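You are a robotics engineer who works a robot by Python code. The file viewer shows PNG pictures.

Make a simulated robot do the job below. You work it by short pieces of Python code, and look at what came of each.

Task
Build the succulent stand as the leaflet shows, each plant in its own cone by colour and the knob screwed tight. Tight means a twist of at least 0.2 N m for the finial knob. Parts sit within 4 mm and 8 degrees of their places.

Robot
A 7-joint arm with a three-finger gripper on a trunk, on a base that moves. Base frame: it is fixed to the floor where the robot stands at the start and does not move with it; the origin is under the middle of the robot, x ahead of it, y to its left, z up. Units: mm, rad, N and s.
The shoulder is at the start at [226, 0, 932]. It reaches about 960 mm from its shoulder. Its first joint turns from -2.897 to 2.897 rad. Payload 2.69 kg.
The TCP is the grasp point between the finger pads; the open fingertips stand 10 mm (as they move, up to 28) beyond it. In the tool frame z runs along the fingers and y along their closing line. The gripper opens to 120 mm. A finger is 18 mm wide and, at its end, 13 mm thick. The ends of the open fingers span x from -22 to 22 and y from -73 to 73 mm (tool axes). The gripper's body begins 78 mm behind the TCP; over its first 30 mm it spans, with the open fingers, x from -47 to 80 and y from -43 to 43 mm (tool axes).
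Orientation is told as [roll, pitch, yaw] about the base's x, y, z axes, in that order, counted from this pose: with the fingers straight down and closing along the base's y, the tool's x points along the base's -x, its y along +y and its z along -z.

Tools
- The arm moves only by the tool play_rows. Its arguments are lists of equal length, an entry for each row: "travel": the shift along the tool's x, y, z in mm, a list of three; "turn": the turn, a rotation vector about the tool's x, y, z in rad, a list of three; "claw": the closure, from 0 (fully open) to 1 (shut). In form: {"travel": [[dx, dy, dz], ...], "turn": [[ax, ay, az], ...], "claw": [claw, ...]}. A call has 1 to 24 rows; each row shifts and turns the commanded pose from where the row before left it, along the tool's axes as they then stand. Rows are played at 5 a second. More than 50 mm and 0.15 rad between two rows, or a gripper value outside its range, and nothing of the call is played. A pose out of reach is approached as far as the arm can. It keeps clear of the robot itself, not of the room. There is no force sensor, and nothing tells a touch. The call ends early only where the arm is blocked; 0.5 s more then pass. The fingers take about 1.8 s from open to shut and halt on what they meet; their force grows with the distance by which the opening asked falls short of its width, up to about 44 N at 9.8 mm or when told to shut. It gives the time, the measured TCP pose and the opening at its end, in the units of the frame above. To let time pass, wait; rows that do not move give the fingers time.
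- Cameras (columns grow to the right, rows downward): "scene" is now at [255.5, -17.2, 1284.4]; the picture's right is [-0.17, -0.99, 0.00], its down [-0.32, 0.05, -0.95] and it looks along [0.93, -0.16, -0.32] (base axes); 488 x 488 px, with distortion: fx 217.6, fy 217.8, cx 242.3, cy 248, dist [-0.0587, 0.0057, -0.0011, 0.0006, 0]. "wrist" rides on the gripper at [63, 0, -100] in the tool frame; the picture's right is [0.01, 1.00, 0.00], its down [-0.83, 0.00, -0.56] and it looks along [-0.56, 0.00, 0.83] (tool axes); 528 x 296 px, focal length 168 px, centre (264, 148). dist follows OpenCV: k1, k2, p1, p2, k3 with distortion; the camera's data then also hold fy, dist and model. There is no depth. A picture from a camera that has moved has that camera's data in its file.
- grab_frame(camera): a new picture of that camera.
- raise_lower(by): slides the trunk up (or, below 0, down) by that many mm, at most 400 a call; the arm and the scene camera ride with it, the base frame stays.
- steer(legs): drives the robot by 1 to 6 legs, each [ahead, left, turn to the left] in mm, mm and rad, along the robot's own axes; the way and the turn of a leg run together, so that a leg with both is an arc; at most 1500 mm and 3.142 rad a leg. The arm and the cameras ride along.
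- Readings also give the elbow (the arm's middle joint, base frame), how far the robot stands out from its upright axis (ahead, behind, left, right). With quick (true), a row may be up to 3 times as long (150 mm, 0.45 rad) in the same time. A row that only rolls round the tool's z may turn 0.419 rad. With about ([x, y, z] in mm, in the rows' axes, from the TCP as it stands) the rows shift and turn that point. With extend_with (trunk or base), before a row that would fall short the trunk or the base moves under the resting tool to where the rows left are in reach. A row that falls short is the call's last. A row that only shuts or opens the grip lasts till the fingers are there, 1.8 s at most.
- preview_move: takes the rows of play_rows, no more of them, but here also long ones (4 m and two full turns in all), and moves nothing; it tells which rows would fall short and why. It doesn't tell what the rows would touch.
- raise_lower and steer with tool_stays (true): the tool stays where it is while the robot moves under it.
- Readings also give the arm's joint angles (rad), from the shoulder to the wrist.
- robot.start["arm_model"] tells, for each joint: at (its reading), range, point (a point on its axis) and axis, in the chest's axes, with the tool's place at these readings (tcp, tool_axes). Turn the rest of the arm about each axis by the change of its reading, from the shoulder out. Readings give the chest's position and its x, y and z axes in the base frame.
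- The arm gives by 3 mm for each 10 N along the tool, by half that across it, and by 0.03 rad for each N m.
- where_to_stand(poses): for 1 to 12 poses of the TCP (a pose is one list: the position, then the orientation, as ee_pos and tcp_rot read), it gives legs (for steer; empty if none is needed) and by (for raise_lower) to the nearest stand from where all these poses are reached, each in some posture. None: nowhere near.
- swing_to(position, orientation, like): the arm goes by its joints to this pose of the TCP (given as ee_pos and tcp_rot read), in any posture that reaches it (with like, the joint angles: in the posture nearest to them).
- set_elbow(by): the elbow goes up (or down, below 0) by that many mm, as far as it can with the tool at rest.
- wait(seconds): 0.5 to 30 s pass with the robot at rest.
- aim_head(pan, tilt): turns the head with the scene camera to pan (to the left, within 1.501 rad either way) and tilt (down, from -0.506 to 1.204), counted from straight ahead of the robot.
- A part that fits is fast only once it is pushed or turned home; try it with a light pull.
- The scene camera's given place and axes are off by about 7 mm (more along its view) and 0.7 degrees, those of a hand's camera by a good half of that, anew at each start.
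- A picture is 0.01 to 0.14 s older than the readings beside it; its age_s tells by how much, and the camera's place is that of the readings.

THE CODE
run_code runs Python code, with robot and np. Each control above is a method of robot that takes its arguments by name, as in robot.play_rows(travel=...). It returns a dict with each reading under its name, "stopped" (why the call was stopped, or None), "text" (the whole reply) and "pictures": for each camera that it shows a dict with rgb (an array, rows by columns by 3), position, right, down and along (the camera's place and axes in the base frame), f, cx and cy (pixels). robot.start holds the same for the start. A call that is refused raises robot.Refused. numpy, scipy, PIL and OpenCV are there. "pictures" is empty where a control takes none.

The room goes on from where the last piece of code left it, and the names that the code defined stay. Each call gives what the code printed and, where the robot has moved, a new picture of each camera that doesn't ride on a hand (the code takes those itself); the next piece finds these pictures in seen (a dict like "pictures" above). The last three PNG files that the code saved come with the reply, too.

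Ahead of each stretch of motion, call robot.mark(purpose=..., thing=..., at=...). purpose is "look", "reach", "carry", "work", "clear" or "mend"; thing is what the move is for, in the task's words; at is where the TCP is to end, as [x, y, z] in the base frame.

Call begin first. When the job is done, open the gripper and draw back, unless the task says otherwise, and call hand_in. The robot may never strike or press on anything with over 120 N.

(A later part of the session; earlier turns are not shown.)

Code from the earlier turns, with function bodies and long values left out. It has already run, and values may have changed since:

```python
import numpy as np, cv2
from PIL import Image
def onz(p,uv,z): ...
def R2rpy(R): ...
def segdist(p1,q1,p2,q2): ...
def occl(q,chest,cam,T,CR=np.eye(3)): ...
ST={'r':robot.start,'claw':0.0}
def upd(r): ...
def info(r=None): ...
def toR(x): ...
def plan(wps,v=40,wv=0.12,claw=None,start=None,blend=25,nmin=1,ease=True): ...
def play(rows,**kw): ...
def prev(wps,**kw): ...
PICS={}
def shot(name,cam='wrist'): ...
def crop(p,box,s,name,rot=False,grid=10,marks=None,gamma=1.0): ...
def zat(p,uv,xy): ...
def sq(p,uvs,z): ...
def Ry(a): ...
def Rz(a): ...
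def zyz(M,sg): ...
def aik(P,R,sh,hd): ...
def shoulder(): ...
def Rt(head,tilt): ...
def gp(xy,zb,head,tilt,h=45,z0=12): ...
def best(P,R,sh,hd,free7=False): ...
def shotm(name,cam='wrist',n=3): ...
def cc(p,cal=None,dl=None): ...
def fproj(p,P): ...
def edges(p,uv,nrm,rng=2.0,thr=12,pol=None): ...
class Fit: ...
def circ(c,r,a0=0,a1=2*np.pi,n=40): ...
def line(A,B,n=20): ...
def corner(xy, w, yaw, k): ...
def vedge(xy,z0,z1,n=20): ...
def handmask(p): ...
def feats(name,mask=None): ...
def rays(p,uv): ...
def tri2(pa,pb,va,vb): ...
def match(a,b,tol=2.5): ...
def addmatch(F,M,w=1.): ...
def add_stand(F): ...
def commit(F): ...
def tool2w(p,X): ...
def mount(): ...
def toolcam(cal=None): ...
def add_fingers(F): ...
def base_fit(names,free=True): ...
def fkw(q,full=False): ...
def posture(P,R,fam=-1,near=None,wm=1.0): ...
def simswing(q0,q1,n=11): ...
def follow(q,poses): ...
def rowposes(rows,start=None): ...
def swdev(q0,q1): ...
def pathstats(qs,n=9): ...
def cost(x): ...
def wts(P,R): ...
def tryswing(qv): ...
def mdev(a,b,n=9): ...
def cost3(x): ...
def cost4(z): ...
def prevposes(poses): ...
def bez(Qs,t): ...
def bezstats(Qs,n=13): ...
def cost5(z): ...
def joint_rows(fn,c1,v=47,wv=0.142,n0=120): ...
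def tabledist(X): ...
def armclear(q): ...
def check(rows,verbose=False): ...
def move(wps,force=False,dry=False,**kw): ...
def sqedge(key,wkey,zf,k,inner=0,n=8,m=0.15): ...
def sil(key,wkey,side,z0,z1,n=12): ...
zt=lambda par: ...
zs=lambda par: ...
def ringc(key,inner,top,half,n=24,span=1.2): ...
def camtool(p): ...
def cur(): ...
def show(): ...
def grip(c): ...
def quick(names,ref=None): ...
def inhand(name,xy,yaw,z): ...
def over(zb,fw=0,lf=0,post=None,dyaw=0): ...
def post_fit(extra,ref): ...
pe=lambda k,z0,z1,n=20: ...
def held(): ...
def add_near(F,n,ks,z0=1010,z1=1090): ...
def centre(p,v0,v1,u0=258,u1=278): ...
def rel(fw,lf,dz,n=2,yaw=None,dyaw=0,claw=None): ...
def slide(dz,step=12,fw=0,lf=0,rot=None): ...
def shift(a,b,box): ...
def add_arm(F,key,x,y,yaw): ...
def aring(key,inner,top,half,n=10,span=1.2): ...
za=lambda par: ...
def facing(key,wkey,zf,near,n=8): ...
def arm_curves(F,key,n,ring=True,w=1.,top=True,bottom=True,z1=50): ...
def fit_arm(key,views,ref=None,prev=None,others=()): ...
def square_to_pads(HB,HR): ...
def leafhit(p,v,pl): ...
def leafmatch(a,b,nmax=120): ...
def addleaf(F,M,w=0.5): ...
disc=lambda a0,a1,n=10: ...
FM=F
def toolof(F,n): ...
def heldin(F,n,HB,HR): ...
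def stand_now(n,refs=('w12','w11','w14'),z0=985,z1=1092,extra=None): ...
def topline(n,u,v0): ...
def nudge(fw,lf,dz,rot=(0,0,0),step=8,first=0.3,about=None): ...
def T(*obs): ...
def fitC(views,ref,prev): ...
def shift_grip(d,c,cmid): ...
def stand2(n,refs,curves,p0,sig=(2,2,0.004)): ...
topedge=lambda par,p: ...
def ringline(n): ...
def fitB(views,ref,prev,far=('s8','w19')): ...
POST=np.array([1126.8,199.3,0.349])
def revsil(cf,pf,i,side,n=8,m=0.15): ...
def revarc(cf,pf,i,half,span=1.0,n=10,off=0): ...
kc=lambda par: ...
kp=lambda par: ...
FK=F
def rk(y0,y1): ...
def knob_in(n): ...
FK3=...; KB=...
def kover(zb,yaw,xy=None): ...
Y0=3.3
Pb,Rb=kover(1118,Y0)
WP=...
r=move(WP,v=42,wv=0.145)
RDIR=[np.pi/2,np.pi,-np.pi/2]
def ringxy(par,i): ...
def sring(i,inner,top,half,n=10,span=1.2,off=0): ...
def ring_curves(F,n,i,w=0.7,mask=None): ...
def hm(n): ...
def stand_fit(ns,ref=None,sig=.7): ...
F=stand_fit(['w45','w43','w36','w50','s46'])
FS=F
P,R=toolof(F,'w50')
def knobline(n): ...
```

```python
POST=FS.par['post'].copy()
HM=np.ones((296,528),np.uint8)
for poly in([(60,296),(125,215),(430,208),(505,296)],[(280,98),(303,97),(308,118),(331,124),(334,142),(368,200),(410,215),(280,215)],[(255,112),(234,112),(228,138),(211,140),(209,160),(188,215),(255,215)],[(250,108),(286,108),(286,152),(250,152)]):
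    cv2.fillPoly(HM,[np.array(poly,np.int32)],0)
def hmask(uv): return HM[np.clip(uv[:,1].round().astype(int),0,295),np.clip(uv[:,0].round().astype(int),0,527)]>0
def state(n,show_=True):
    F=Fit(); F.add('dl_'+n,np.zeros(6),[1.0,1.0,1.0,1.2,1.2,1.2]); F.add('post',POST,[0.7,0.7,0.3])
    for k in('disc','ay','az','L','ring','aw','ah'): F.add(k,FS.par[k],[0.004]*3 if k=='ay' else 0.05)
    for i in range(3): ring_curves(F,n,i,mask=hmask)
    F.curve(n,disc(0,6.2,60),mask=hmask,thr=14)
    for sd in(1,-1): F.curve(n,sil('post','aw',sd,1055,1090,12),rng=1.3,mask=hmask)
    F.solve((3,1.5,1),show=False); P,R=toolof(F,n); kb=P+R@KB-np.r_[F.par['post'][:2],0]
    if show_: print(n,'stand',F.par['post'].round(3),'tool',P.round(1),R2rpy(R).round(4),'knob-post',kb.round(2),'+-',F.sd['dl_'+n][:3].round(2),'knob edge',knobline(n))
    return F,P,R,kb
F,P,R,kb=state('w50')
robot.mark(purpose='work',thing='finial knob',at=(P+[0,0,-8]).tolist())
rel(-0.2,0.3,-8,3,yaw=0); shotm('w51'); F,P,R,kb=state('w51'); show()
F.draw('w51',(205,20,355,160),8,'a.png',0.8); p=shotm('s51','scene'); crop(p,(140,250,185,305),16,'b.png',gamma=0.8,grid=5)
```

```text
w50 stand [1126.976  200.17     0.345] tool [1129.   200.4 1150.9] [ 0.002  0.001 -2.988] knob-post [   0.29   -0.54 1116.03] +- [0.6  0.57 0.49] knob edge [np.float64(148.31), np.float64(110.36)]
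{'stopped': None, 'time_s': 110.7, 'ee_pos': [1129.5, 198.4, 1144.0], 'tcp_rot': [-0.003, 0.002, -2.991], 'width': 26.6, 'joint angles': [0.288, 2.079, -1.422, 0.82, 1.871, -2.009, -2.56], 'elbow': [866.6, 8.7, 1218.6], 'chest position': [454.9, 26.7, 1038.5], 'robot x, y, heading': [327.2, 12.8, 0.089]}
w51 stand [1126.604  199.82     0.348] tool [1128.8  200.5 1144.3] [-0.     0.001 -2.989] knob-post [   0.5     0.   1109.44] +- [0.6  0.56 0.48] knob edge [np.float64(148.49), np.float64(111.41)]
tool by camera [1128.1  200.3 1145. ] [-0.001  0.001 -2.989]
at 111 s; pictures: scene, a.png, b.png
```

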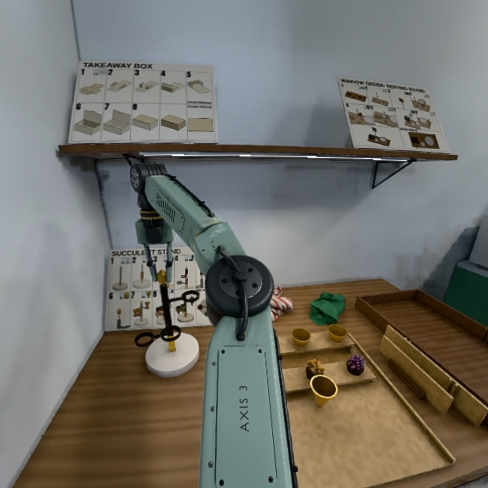

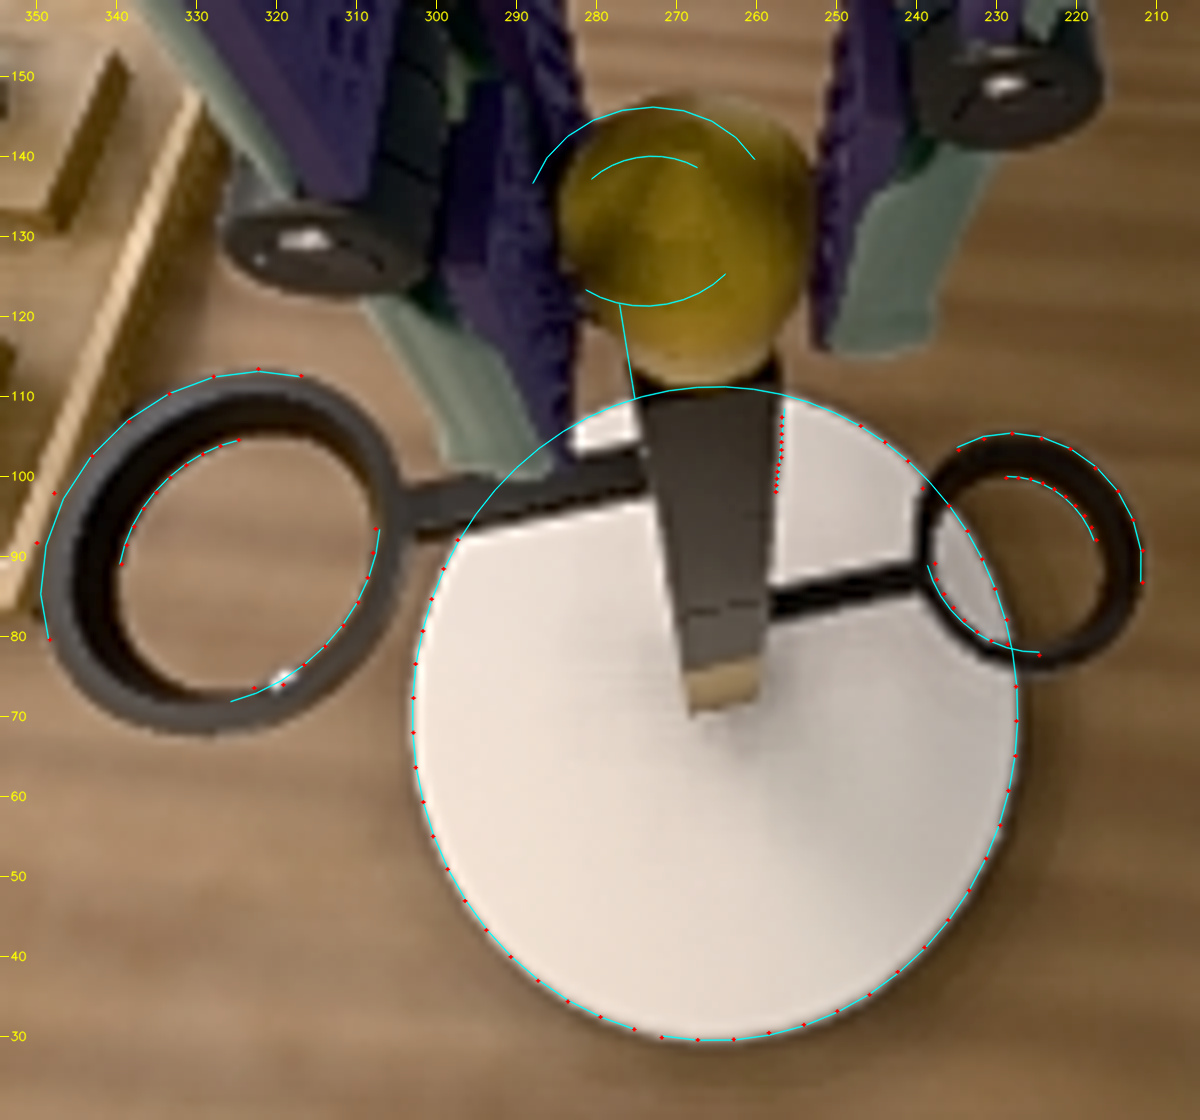

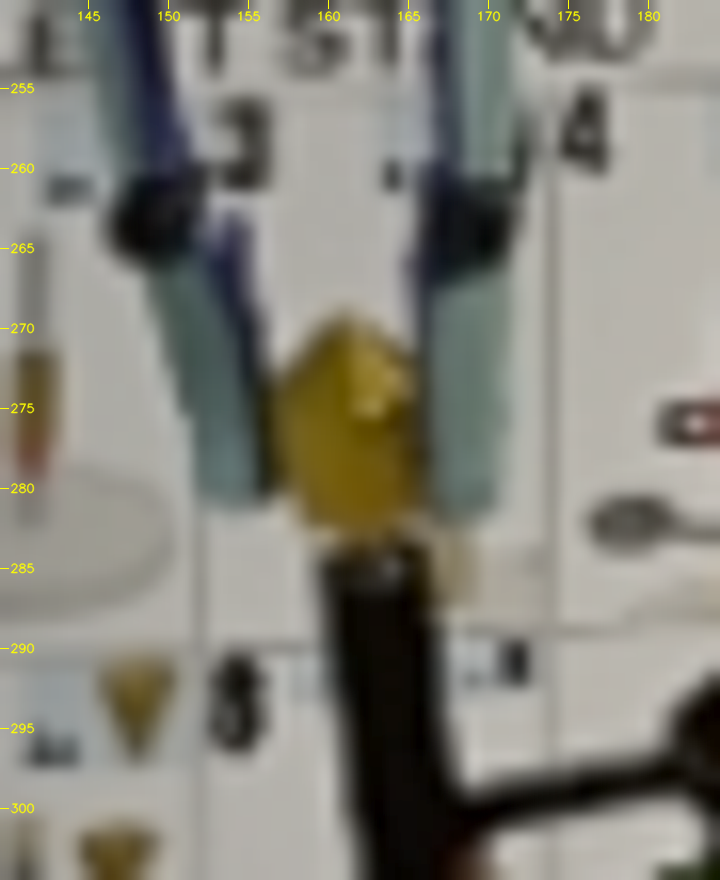

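```python
import inspect
shotm('w52'); shotm('s52','scene')
info()
F,P,R,kb=state('w52')
crop(PICS['w52'],(0,0,528,296),2,'a.png',rot=True,grid=50)
crop(PICS['s52'],(0,0,488,488),2,'b.png',grid=50)
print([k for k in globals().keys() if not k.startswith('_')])
print(ST['r']['text'])
```

```text
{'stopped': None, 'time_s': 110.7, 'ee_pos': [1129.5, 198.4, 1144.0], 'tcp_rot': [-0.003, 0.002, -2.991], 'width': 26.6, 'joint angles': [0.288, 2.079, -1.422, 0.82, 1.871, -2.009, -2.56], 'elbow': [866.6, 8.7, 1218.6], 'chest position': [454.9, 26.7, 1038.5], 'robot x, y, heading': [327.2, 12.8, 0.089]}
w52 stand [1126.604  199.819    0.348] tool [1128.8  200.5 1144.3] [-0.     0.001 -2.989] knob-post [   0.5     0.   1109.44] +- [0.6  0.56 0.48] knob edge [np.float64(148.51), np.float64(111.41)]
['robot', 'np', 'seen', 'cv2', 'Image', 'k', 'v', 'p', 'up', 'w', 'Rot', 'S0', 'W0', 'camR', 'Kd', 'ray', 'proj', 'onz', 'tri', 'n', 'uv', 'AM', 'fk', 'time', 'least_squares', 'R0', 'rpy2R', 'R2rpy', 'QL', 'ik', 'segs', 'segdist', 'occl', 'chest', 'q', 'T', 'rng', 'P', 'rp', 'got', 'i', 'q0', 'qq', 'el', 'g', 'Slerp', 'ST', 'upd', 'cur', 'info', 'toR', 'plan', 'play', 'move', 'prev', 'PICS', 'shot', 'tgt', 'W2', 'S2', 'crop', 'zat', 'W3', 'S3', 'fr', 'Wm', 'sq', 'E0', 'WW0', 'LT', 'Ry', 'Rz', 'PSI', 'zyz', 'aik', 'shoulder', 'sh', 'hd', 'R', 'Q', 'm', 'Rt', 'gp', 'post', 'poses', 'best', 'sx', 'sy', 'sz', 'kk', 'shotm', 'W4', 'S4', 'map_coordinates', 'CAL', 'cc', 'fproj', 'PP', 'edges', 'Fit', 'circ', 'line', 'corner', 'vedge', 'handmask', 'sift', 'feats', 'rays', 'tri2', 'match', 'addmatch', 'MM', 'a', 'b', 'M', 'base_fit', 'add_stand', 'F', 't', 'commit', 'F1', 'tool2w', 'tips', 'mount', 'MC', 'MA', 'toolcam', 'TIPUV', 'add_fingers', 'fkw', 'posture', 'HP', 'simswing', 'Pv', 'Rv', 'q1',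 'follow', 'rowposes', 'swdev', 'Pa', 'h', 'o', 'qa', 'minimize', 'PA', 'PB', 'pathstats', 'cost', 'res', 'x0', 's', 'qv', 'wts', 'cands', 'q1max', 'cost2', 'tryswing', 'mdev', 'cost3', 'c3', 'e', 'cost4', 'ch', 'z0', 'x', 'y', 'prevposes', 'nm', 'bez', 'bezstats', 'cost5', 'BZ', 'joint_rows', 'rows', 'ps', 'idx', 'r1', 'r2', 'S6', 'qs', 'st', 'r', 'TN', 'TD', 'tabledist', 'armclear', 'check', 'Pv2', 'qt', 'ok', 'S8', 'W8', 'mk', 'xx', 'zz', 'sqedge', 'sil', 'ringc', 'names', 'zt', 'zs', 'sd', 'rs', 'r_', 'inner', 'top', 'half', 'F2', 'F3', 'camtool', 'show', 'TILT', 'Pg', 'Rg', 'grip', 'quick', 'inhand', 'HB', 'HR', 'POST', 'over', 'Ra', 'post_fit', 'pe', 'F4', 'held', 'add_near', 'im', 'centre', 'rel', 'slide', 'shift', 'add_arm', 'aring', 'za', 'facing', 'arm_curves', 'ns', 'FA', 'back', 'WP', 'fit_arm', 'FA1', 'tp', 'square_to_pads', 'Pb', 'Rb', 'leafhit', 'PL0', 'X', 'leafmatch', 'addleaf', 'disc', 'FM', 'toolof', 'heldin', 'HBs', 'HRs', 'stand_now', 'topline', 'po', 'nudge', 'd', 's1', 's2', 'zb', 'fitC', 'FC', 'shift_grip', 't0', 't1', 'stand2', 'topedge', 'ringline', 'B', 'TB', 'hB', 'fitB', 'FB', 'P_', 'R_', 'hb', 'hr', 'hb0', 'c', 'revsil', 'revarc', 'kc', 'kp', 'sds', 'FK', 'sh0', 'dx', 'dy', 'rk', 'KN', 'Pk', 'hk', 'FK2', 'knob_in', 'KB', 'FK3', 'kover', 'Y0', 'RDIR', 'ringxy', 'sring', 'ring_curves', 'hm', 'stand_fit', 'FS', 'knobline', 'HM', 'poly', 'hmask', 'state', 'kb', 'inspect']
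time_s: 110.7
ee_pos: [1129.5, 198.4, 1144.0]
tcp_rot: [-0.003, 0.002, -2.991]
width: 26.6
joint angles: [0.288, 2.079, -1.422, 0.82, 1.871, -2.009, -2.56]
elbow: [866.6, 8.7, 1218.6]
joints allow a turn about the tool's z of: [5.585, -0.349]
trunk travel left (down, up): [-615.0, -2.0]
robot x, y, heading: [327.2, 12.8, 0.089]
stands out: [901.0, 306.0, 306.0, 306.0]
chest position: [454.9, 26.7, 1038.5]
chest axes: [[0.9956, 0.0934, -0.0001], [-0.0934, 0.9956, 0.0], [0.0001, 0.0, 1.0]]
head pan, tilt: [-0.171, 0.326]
at 111 s; pictures: a.png, b.png
```

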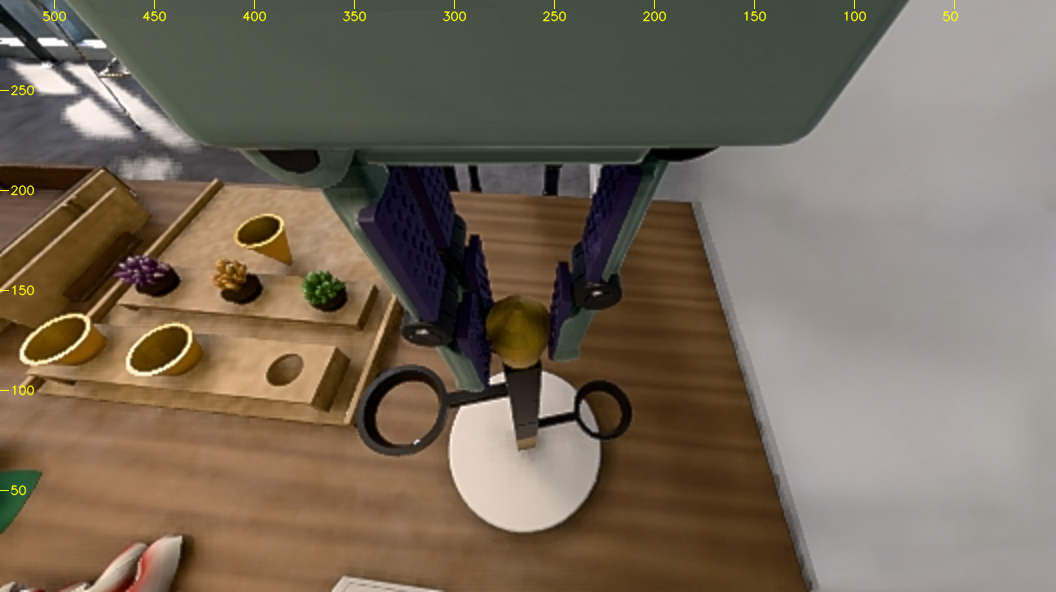

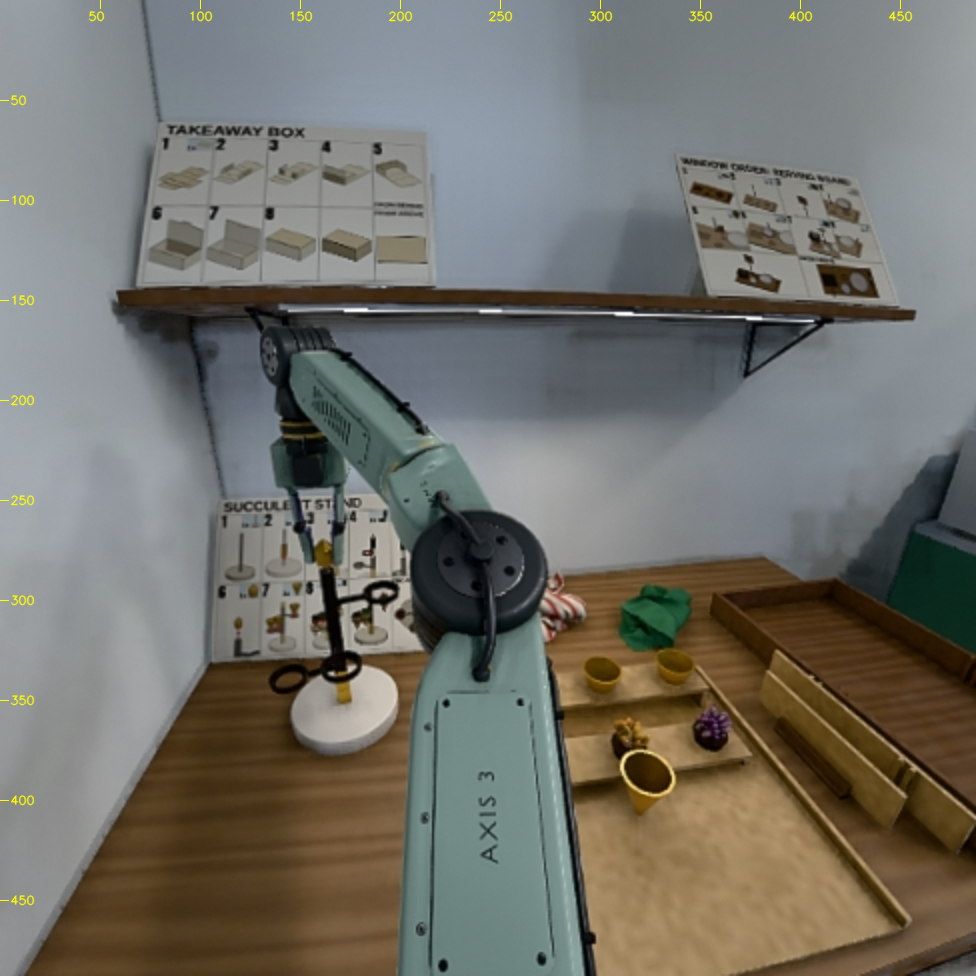

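```python
def roll(a,dz,step=0.35,ab=None,claw=None):
    n=max(1,int(np.ceil(abs(a)/step-1e-6))); ab=[KB[0],KB[1],0.] if ab is None else ab
    rows=dict(travel=[[0,0,dz/n]]*n,turn=[[0,0,a/n]]*n,claw=[ST['claw'] if claw is None else claw]*n)
    return rows,[float(x) for x in ab]
rows,ab=roll(2.8,0.8)
try:
    print(robot.preview_move(**rows,about=ab)['text'])
except Exception as e: print('ERR',e)
q=np.array(ST['r']['joint angles']); print(check(rows,True))
```

```text
every row is in reach
   [ 0.29  2.09 -1.45  0.82  1.89 -2.   -2.21] 0.0 [ 866.   10. 1221.] [149. 119. 193.]
   [ 0.29  2.11 -1.5   0.82  1.94 -1.98 -1.52] 0.0 [ 863.   10. 1226.] [153. 118. 193.]
   [ 0.29  2.14 -1.56  0.82  2.   -1.95 -0.83] 0.0 [ 859.   10. 1232.] [174. 118. 193.]
   [ 0.29  2.16 -1.62  0.82  2.06 -1.93 -0.14] 0.0 [ 855.   11. 1238.] [175. 118. 193.]
   [ 0.29  2.16 -1.62  0.82  2.06 -1.93  0.21] 0.0 [ 855.   11. 1238.] [175. 118. 193.]
rows 8 clear table/post/wall [149. 118. 193.] min elbow z 1221.0 end q [ 0.29  2.16 -1.62  0.82  2.06 -1.93  0.21] err 0.0
[149.497 117.922 192.671]
at 111 s; pictures: scene
```

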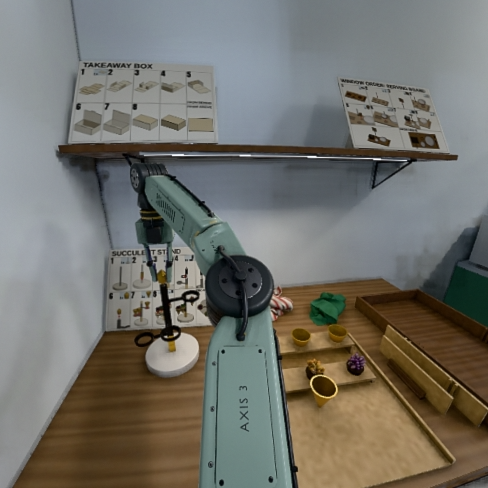

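```python
robot.mark(purpose='work',thing='finial knob',at=[1125.5,199.0,1143.0])
r=play(rows,about=ab); info()
shotm('w53'); F,P,R,kb=state('w53')
crop(PICS['w53'],(130,0,400,220),4,'a.png',rot=True,grid=20)
print(r['text'])
```

```text
{'stopped': None, 'time_s': 112.8, 'ee_pos': [1125.8, 197.8, 1144.7], 'tcp_rot': [0.002, -0.005, 0.495], 'width': 26.6, 'joint angles': [0.319, 2.166, -1.602, 0.86, 2.061, -1.92, 0.22], 'elbow': [853.8, 3.8, 1238.3], 'chest position': [454.3, 26.2, 1038.5], 'robot x, y, heading': [327.2, 12.8, 0.089]}
w53 stand [1127.541  200.026    0.341] tool [1125.9  198.1 1144. ] [ 0.001 -0.006  0.494] knob-post [  -0.07   -0.56 1109.08] +- [0.6  0.55 0.48] knob edge [np.float64(147.59), np.float64(111.38)]
time_s: 112.8
ee_pos: [1125.8, 197.8, 1144.7]
tcp_rot: [0.002, -0.005, 0.495]
width: 26.6
joint angles: [0.319, 2.166, -1.602, 0.86, 2.061, -1.92, 0.22]
elbow: [853.8, 3.8, 1238.3]
joints allow a turn about the tool's z of: [2.793, -3.142]
trunk travel left (down, up): [-615.0, -2.0]
robot x, y, heading: [327.2, 12.8, 0.089]
stands out: [860.0, 306.0, 306.0, 306.0]
chest position: [454.3, 26.2, 1038.5]
chest axes: [[0.9956, 0.0934, -0.0001], [-0.0934, 0.9956, 0.0], [0.0001, 0.0, 1.0]]
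head pan, tilt: [-0.171, 0.326]
at 113 s; pictures: scene, a.png
```

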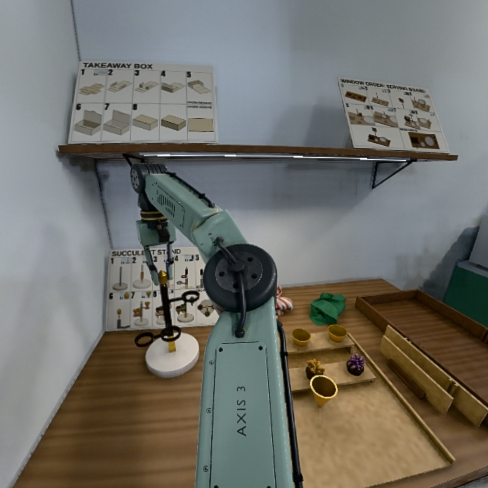

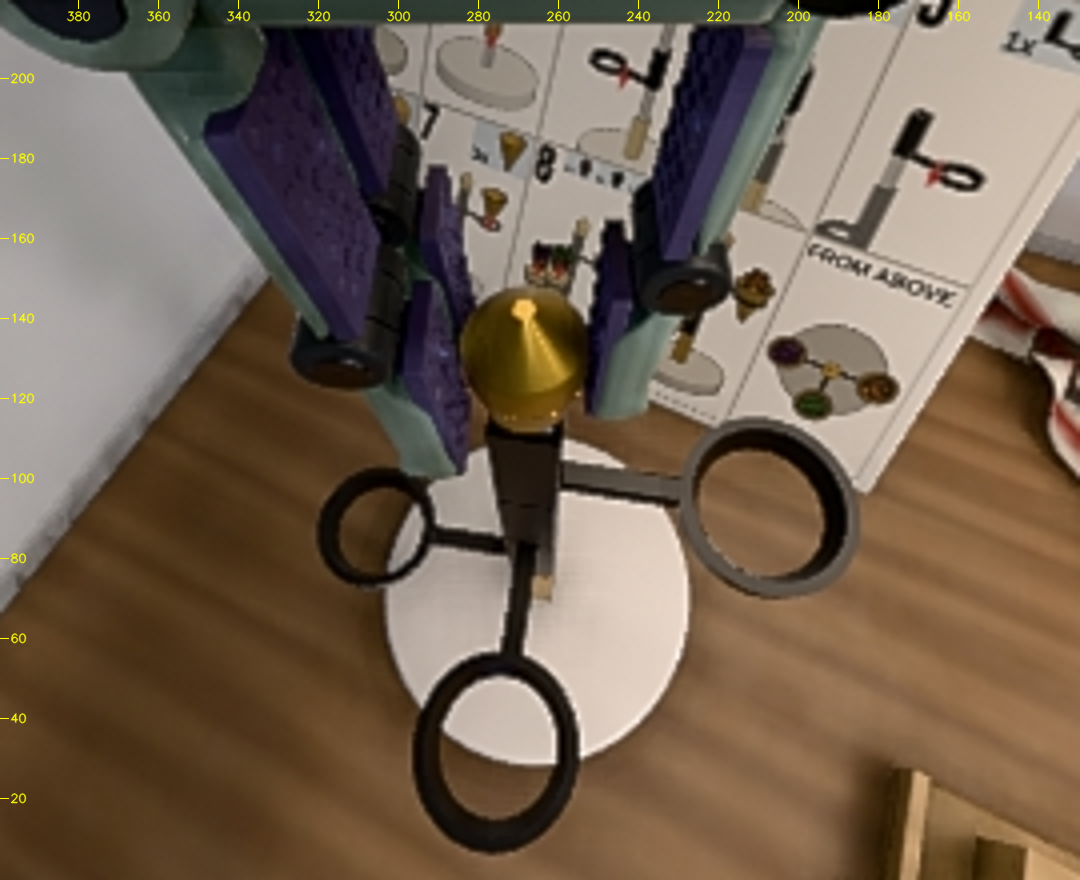

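```python
rows,ab=roll(2.65,0.6,step=0.38)
t=robot.preview_move(**rows,about=ab)['text']; print(t)
if 'every row' in t:
    r=play(rows,about=ab); info()
    shotm('w54'); F,P,R,kb=state('w54')
    crop(PICS['w54'],(130,0,400,220),4,'a.png',rot=True,grid=20)
    print(r['text'])
```

```text
every row is in reach
{'stopped': None, 'time_s': 114.6, 'ee_pos': [1127.5, 199.3, 1143.8], 'tcp_rot': [-0.002, 0.0, -2.155], 'width': 26.6, 'joint angles': [0.3, 2.175, -1.637, 0.838, 2.08, -1.918, 2.855], 'elbow': [850.3, 10.2, 1239.5], 'chest position': [455.3, 26.3, 1037.7], 'robot x, y, heading': [327.2, 12.8, 0.089]}
w54 stand [1126.962  199.874    0.349] tool [1127.2  200.9 1143.1] [-0.001  0.    -2.153] knob-post [  -0.51   -0.68 1108.21] +- [0.61 0.59 0.54] knob edge [np.float64(147.56), np.float64(111.34)]
time_s: 114.6
ee_pos: [1127.5, 199.3, 1143.8]
tcp_rot: [-0.002, 0.0, -2.155]
width: 26.6
joint angles: [0.3, 2.175, -1.637, 0.838, 2.08, -1.918, 2.855]
elbow: [850.3, 10.2, 1239.5]
joints allow a turn about the tool's z of: [0.0, -5.76]
trunk travel left (down, up): [-615.0, -2.0]
robot x, y, heading: [327.2, 12.8, 0.089]
stands out: [875.0, 306.0, 306.0, 306.0]
chest position: [455.3, 26.3, 1037.7]
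chest axes: [[0.9956, 0.0934, -0.0001], [-0.0934, 0.9956, 0.0], [0.0001, 0.0, 1.0]]
head pan, tilt: [-0.171, 0.326]
at 115 s; pictures: scene, a.png
```

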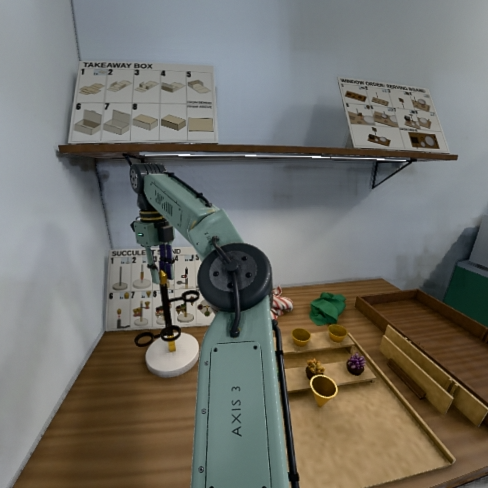

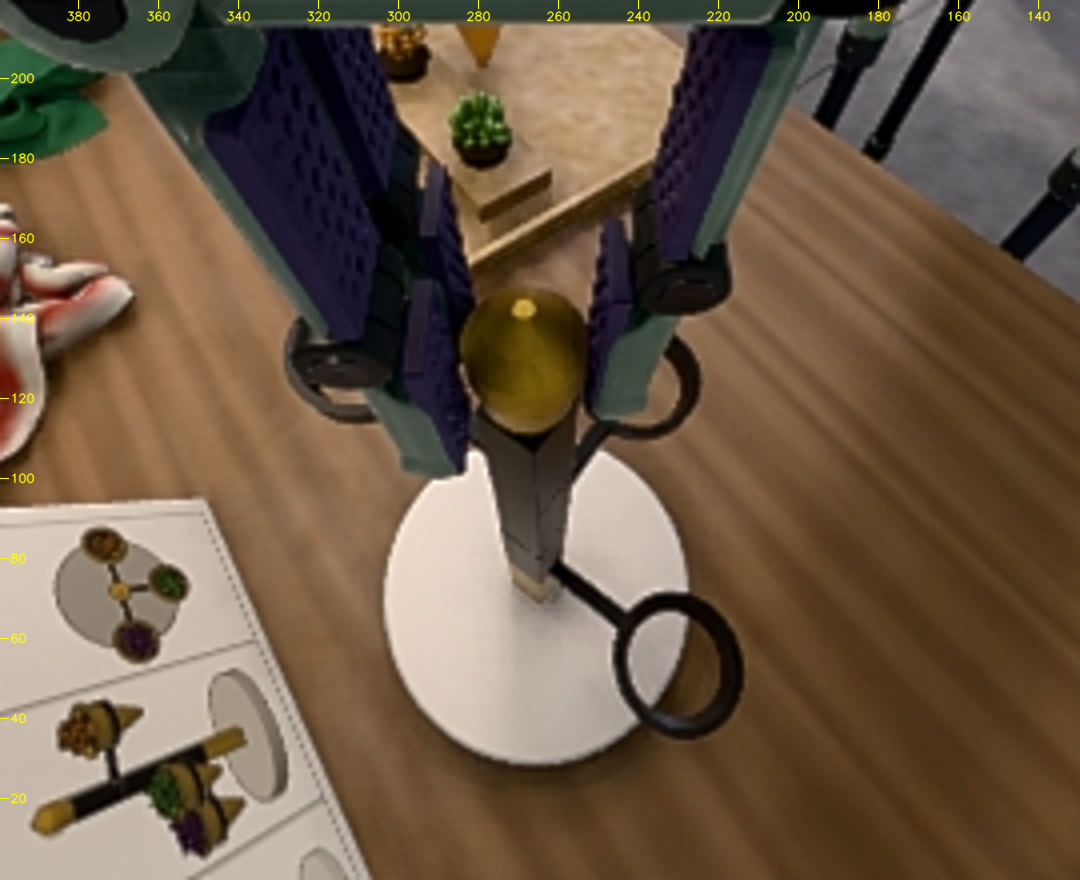

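```python
r=play(dict(travel=[[0,0,1.0]]*2,turn=[[0,0,0]]*2,claw=[ST['claw']]*2)); info()
shotm('w55'); F,P,R,kb=state('w55')
for box in[(225,25,300,75),(210,30,250,70),(330,10,390,90)]:
    print(box,shift('w54','w55',box))
```

```text
{'stopped': None, 'time_s': 115.3, 'ee_pos': [1127.9, 200.6, 1139.6], 'tcp_rot': [0.0, 0.0, -2.152], 'width': 26.6, 'joint angles': [0.304, 2.173, -1.635, 0.845, 2.08, -1.913, 2.857], 'elbow': [854.1, 7.9, 1238.6], 'chest position': [455.3, 26.3, 1037.7], 'robot x, y, heading': [327.2, 12.8, 0.089]}
w55 stand [1126.676  199.973    0.349] tool [1126.8  201.3 1141.2] [ 0.001  0.    -2.152] knob-post [  -0.55   -0.46 1106.34] +- [0.61 0.61 0.55] knob edge [np.float64(147.81), np.float64(111.4)]
(225, 25, 300, 75) (array([-0.16,  0.2 ]), 0.999)
(210, 30, 250, 70) (array([-0.23,  0.2 ]), 0.997)
(330, 10, 390, 90) (array([0.44, 0.32]), 0.998)
at 115 s; pictures: scene
```

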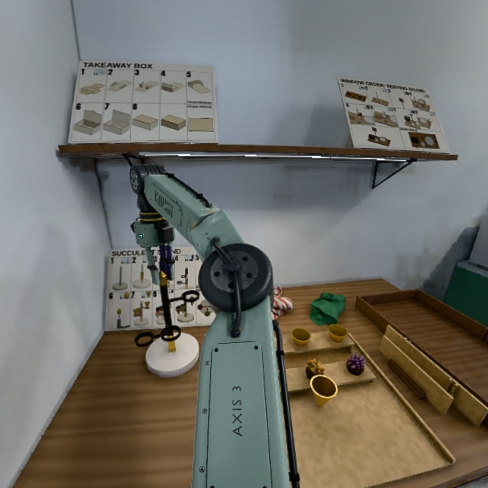

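```python
rows,ab=roll(-5.6,0,step=0.4)
for i in range(4): rows['travel'][i]=[0,0,1.0]
t=robot.preview_move(**rows,about=ab)['text']; print(t)
if 'every row' in t:
    r=play(rows,about=ab); info()
    shotm('w56'); F,P,R,kb=state('w56')
    crop(PICS['w56'],(130,0,400,220),4,'a.png',rot=True,grid=20)
    shotm('s56','scene'); crop(PICS['s56'],(135,250,195,310),14,'b.png')
    print(r['text'])
```

```text
every row is in reach
{'stopped': None, 'time_s': 118.9, 'ee_pos': [1130.1, 197.7, 1137.1], 'tcp_rot': [0.002, -0.003, -2.837], 'width': 23.8, 'joint angles': [0.293, 2.042, -1.367, 0.841, 1.815, -2.026, -2.7], 'elbow': [872.6, 6.5, 1207.4], 'chest position': [455.3, 26.1, 1038.0], 'robot x, y, heading': [327.2, 12.8, 0.089]}
w56 stand [1126.59   201.094    0.332] tool [1130.1  196.3 1136.2] [ 0.003 -0.002 -2.838] knob-post [   1.81   -5.83 1101.25] +- [0.61 0.66 0.68] knob edge [np.float64(150.41), np.float64(111.91)]
time_s: 118.9
ee_pos: [1130.1, 197.7, 1137.1]
tcp_rot: [0.002, -0.003, -2.837]
width: 23.8
joint angles: [0.293, 2.042, -1.367, 0.841, 1.815, -2.026, -2.7]
elbow: [872.6, 6.5, 1207.4]
joints allow a turn about the tool's z of: [5.76, -0.175]
trunk travel left (down, up): [-615.0, -2.0]
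robot x, y, heading: [327.2, 12.8, 0.089]
stands out: [902.0, 306.0, 306.0, 306.0]
chest position: [455.3, 26.1, 1038.0]
chest axes: [[0.9956, 0.0934, -0.0001], [-0.0934, 0.9956, 0.0003], [0.0001, -0.0003, 1.0]]
head pan, tilt: [-0.171, 0.326]
at 119 s; pictures: scene, a.png, b.png
```

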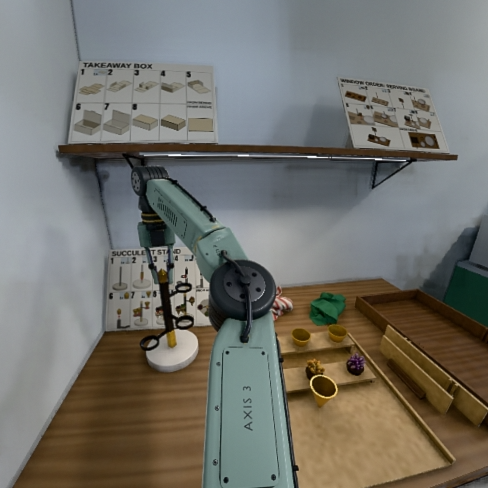

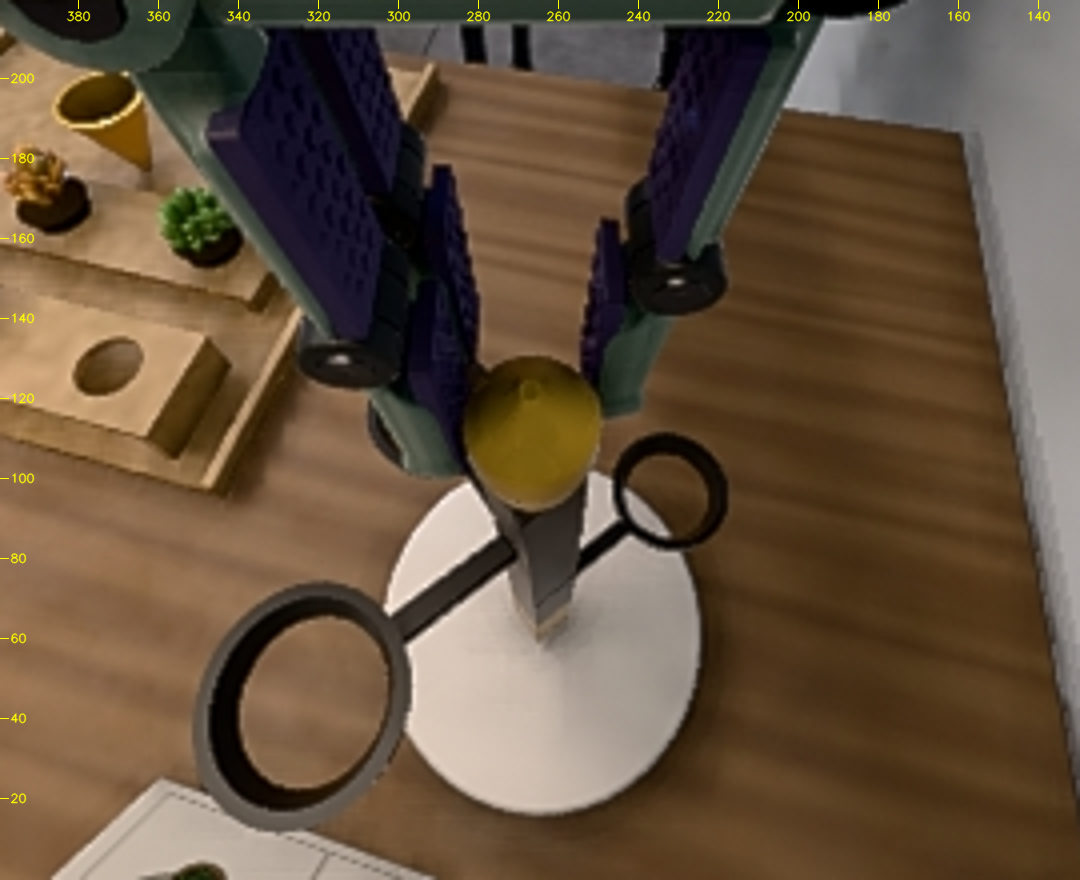

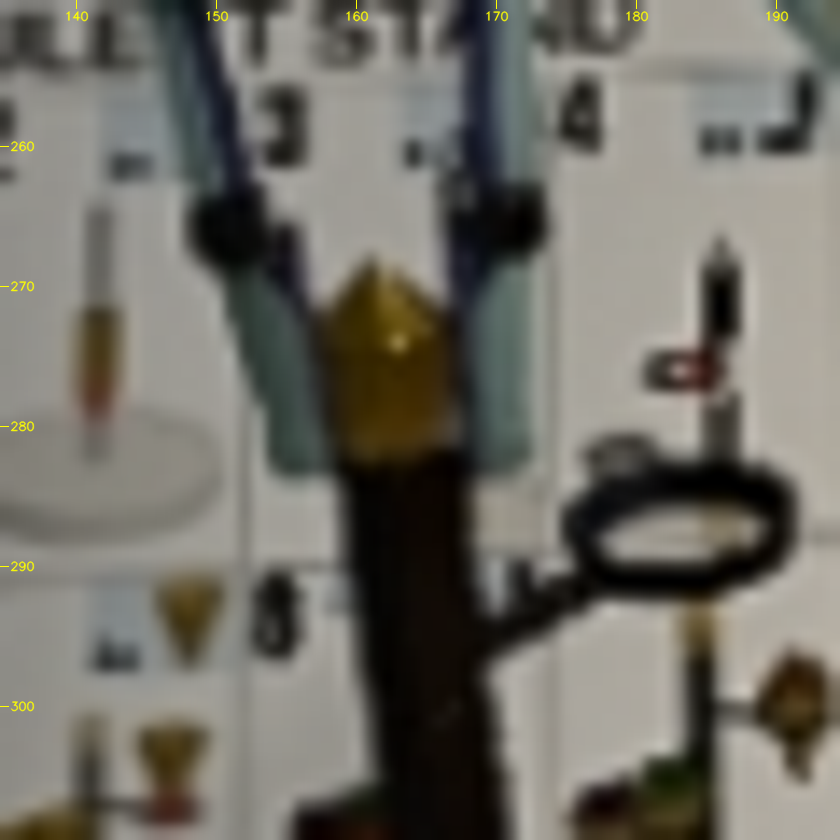

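```python
print({k:np.round(v,2) for k,v in FS.par.items() if not k.startswith('dl')})
print({k:np.round(v,2) for k,v in FK.par.items() if not k.startswith('dl')})
print({k:np.round(v,2) for k,v in FK3.par.items() if not k.startswith('dl')})
a=crop(PICS['s52'],(120,250,220,390),6,None); b=crop(PICS['s56'],(120,250,220,390),6,None)
Image.fromarray(np.hstack([a,b])).save('a.png')
a=crop(PICS['w52'],(200,40,340,180),5,None,rot=True); b=crop(PICS['w56'],(200,40,340,180),5,None,rot=True,gamma=0.7)
Image.fromarray(np.hstack([a,b])).save('b.png')
```

```text
{'post': array([1126.96,  199.92,    0.35]), 'disc': array([ 79.63, 873.38]), 'ay': array([ 0.  , -0.01, -0.  ]), 'az': array([ 935.4 ,  990.62, 1044.86]), 'L': array([72.12]), 'ring': array([22.27, 18.76,  9.13,  3.99]), 'aw': array([18.52, 13.25]), 'ah': array([54.94])}
{'zt': array([858.27]), 'kn': array([ 952.15, -270.69]), 'kr': array([11.24, 12.93, 12.98,  2.05]), 'kz': array([11.24, 25.25, 36.29])}
{'zt': array([858.24]), 'kn': array([ 952.14, -269.72]), 'kr': array([11.19, 12.97, 12.9 ,  2.07]), 'kz': array([10.99, 25.15, 36.27]), 'rk': array([969.14,   0.05, 878.02])}
at 119 s; pictures: a.png, b.png
```

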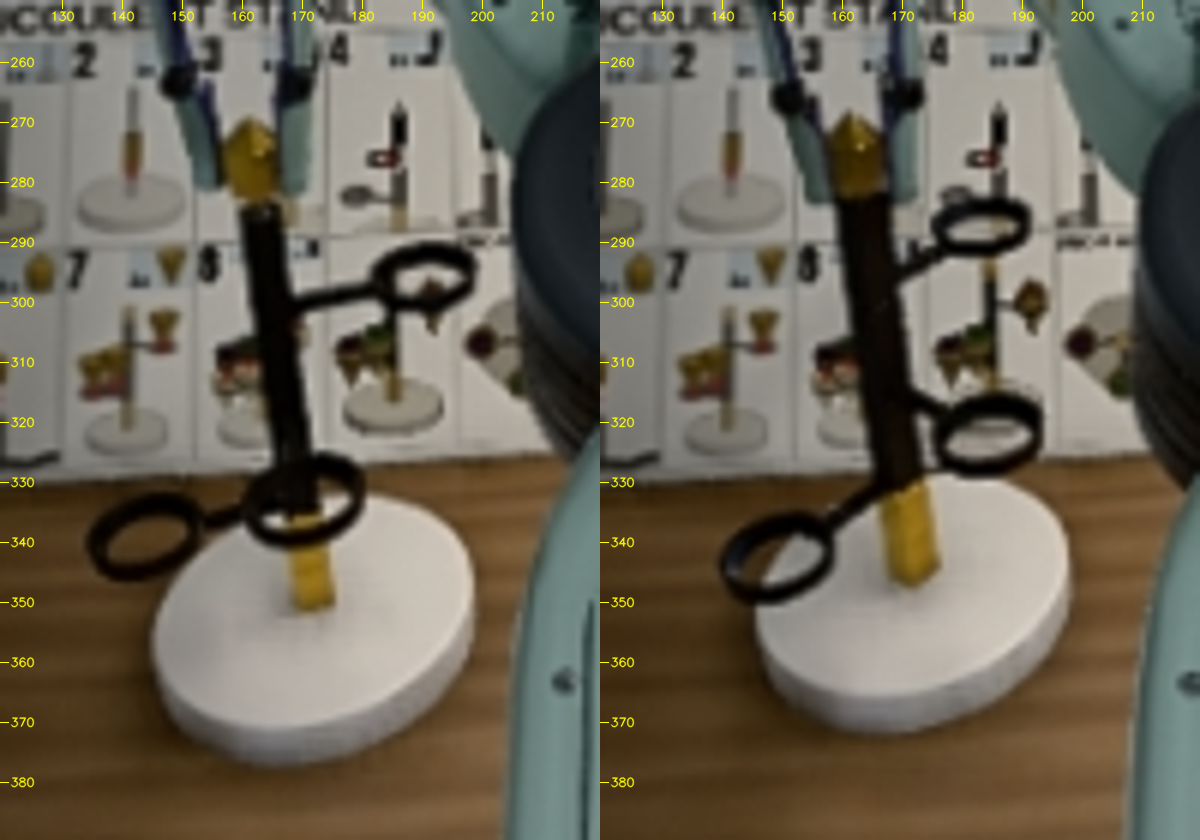

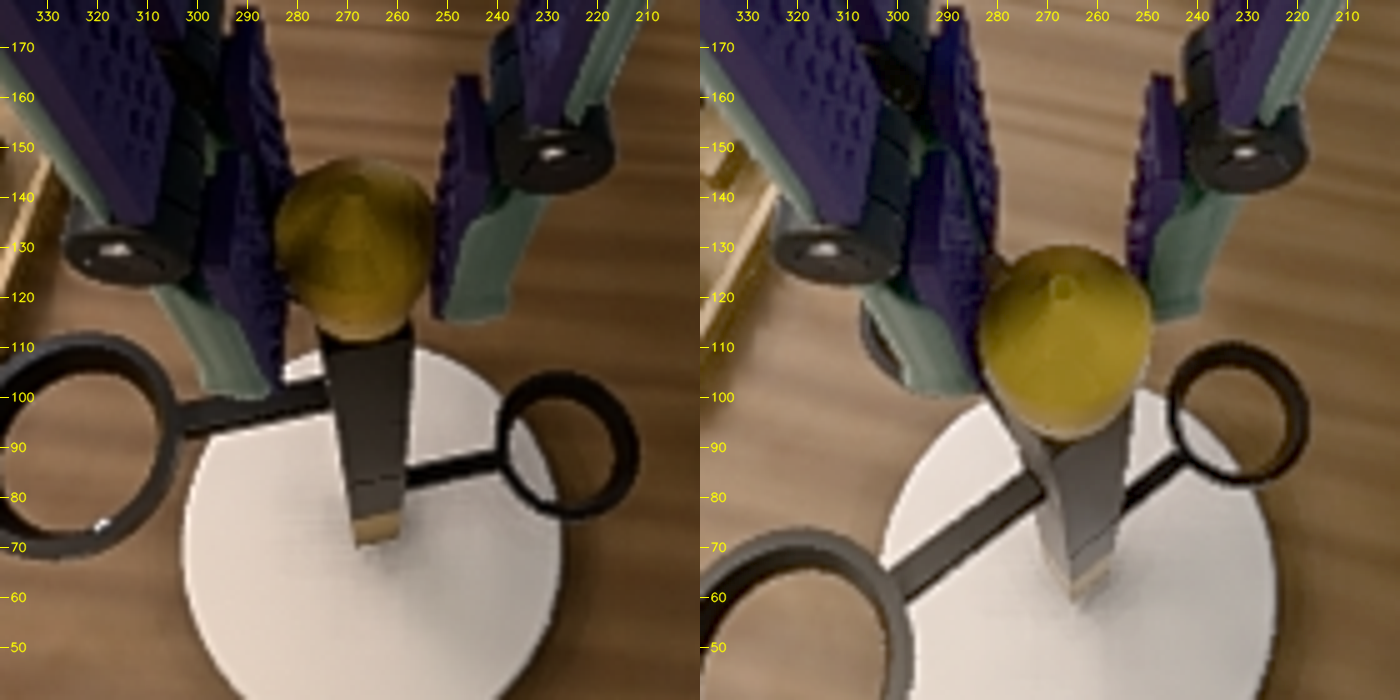

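```python
KR=[11.2,12.95,12.93,2.06]; KZ=[0,11.1,25.2,36.3]
kpf=lambda par:list(zip(KR,KZ))
def knob_curves(F,n,cf):
    F.curve(n,revarc(cf,kpf,2,'far',1.2,14),rng=1.5,thr=6);F.curve(n,revarc(cf,kpf,0,'near',0.9,12),rng=1.5,thr=5,w=0.6);F.curve(n,revarc(cf,kpf,3,'far',3,10),rng=1.0,thr=5,w=0.5)
def standfit(n,p0,zk=None,sc=(5,3,1.5,1),sn=None,tight=.35):
    F=Fit(); F.add('dl_'+n,np.zeros(6),[tight,tight,tight,.8,.8,.8]); F.add('post',p0,[20,20,0.5])
    for k in('disc','ay','az','L','ring','aw','ah'): F.add(k,FS.par[k],[0.004]*3 if k=='ay' else 0.05)
    for i in range(3): ring_curves(F,n,i,mask=hmask)
    F.curve(n,disc(0,6.2,60),mask=hmask,thr=14)
    for sd in(1,-1): F.curve(n,sil('post','aw',sd,1055,1085,12),rng=1.3,mask=hmask)
    F.solve(sc,show=False)
    return F
def overlay(F,n,box,s,name,rot=True,extra=[],gamma=1.0):
    p=F.cam(F.par,n); mk=[]
    for c in F.cur:
        if c['name']==n: mk.append((fproj(p,c['fn'](F.par,p)),(255,0,0)))
    for X in extra: mk.append((fproj(p,X),(0,255,0),'l'))
    return crop(PICS[n],box,s,name,rot=rot,marks=mk,gamma=gamma)
p=cc(PICS['w56'])
c3=onz(p,(322.5,43),1054); c1=onz(p,(232,97),944.5); print(c3,c1,(c3+c1)/2,np.arctan2(*(c1-c3)[1::-1])-np.pi/2)
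p0=np.r_[((c3+c1)/2)[:2],np.arctan2(*(c1-c3)[1::-1])-np.pi/2]
F=standfit('w56',p0,sc=(2,1.5,1)); print(F.par['post'],F.par['dl_w56'])
overlay(F,'w56',(200,0,370,160),6,'a.png')
F.add('kn',[F.par['post'][0],F.par['post'][1],1101],[30,30,30]); 
print(fproj(F.cam(F.par,'w56'),[[F.par['post'][0],F.par['post'][1],z+36.3] for z in(1099.8,1103,1106,1109)]))
```

```text
[1203.733  164.304 1054.   ] [1087.29   248.065  944.5  ] [1145.512  206.185  999.25 ] 0.9472166808845417
[1144.469  204.214    0.937] [-0.     0.107 -0.16   0.452  0.603  0.406]
Traceback (most recent call last):
  File "code101", line 23, in <module>
    overlay(F,'w56',(200,0,370,160),6,'a.png')
    ~~~~~~~^^^^^^^^^^^^^^^^^^^^^^^^^^^^^^^^^^^
  File "code101", line 18, in overlay
    return crop(PICS[n],box,s,name,rot=rot,marks=mk,gamma=gamma)
  File "code7", line 20, in crop
    pts,col=m[0],m[1]; pts=np.array([T(u,v) for u,v in np.atleast_2d(pts)])
                                                ^^^
ValueError: too many values to unpack (expected 2)
at 119 s; pictures: none, as the robot has not moved
```

```python
def overlay(F,n,box,s,name,rot=True,extra=[],gamma=1.0):
    p=F.cam(F.par,n); mk=[]
    for c in F.cur:
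        if c['name']==n: mk.append((fproj(p,c['fn'](F.par,p)[0]),(255,0,0)))
    for X in extra: mk.append((fproj(p,X),(0,255,0),'l'))
    return crop(PICS[n],box,s,name,rot=rot,marks=mk,gamma=gamma)
print(fproj(F.cam(F.par,'w56'),[[F.par['post'][0],F.par['post'][1],z+36.3] for z in(1099.8,1103,1106,1109)]))
F.add('kz',[1102.],30); kcf=lambda par:np.r_[par['post'][:2],par['kz']]
overlay(F,'w56',(200,0,370,160),6,'a.png',extra=[circ([F.par['post'][0],F.par['post'][1],1101+z],r,0,6.28,40)[0] for r,z in zip(KR,KZ)])
```

```text
[[267.051 119.806]
 [267.149 121.68 ]
 [267.245 123.515]
 [267.346 125.43 ]]
at 119 s; pictures: a.png
```

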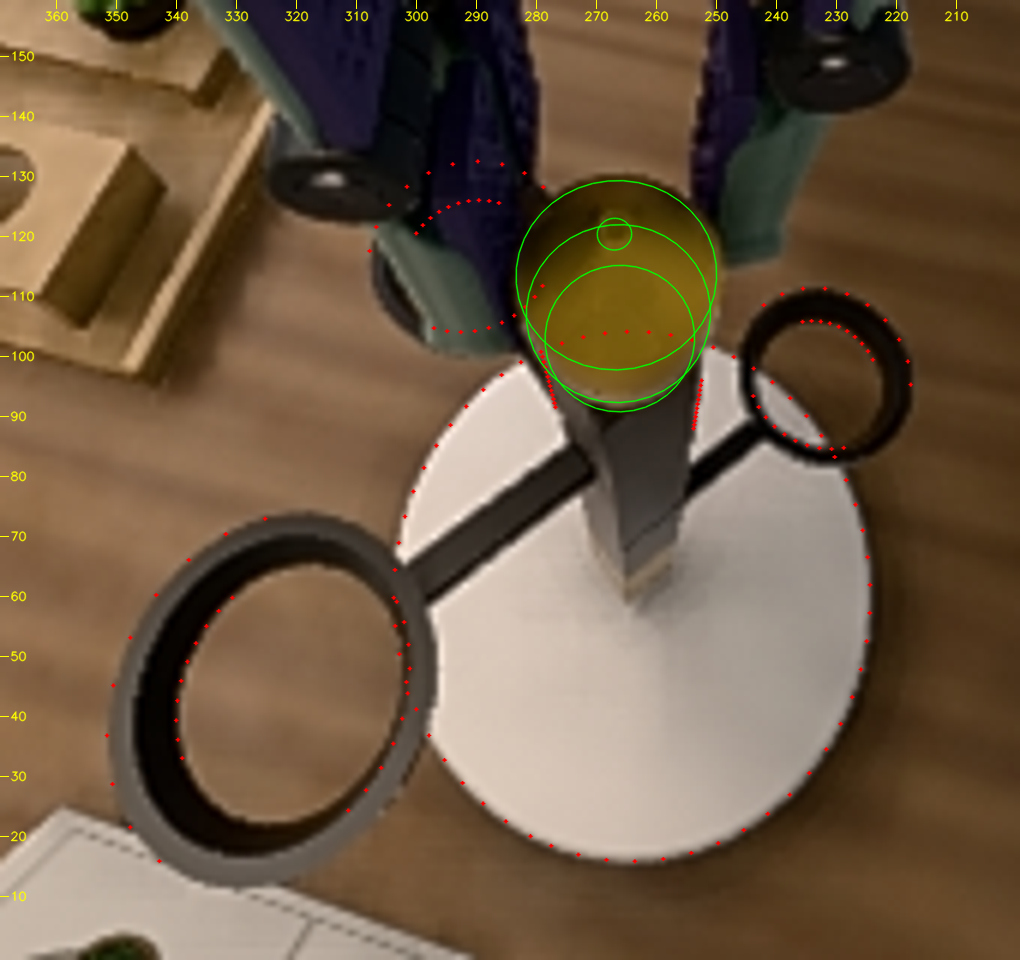

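```python
def fullfit(n,p0,zk,sc=(2,1.5,1),free=True):
    F=standfit(n,p0,sc=sc); F.add('kz',[zk],30); F.add('ko',[0,0],0.15)
    knob_curves(F,n,lambda par:np.r_[par['post'][:2]+par['ko'],par['kz']]); F.solve((1.5,1,1),show=False)
    P,R=toolof(F,n); kb=R.T@(np.r_[F.par['post'][:2],F.par['kz']]-P)
    print(n,'stand',F.par['post'].round(3),'knob z',F.par['kz'].round(2),'+-',F.sd['kz'].round(2),'ko',F.par['ko'].round(2),'tool',P.round(1),R2rpy(R).round(3),'knob in tool',kb.round(2))
    return F,P,R,kb
for n,zk in(('w52',1109.4),('w53',1109),('w54',1108.2),('w55',1106.3)): fullfit(n,POST,zk)
F,P,R,kb=fullfit('w56',[1144.5,204.2,0.937],1103)
overlay(F,'w56',(230,70,310,150),12,'a.png',gamma=0.7)
```

```text
w52 stand [1125.809  199.574    0.348] knob z [1108.62] +- [0.48] ko [ 0.05 -0.05] tool [1128.1  200.3 1144.7] [-0.     0.001 -2.989] knob in tool [-2.39  0.36 36.1 ]
w53 stand [1128.982  200.108    0.34 ] knob z [1107.63] +- [0.46] ko [ 0.07 -0.12] tool [1127.1  198.3 1144.2] [ 0.001 -0.006  0.494] knob in tool [-2.28  0.72 36.61]
w54 stand [1126.926  199.32     0.348] knob z [1107.76] +- [0.52] ko [-0.04 -0.07] tool [1127.2  200.7 1142.6] [-0.001 -0.001 -2.153] knob in tool [-1.29  0.61 34.82]
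w55 stand [1126.019  199.808    0.349] knob z [1106.38] +- [0.53] ko [-0.09 -0.04] tool [1126.2  201.3 1141.4] [ 0.001 -0.    -2.152] knob in tool [-1.37  0.64 35.01]
w56 stand [1144.309  204.267    0.938] knob z [1102.8] +- [0.52] ko [-0.06  0.07] tool [1129.3  198.7 1137.3] [ 0.003 -0.002 -2.838] knob in tool [16.03 -0.92 34.46]
at 119 s; pictures: a.png
```

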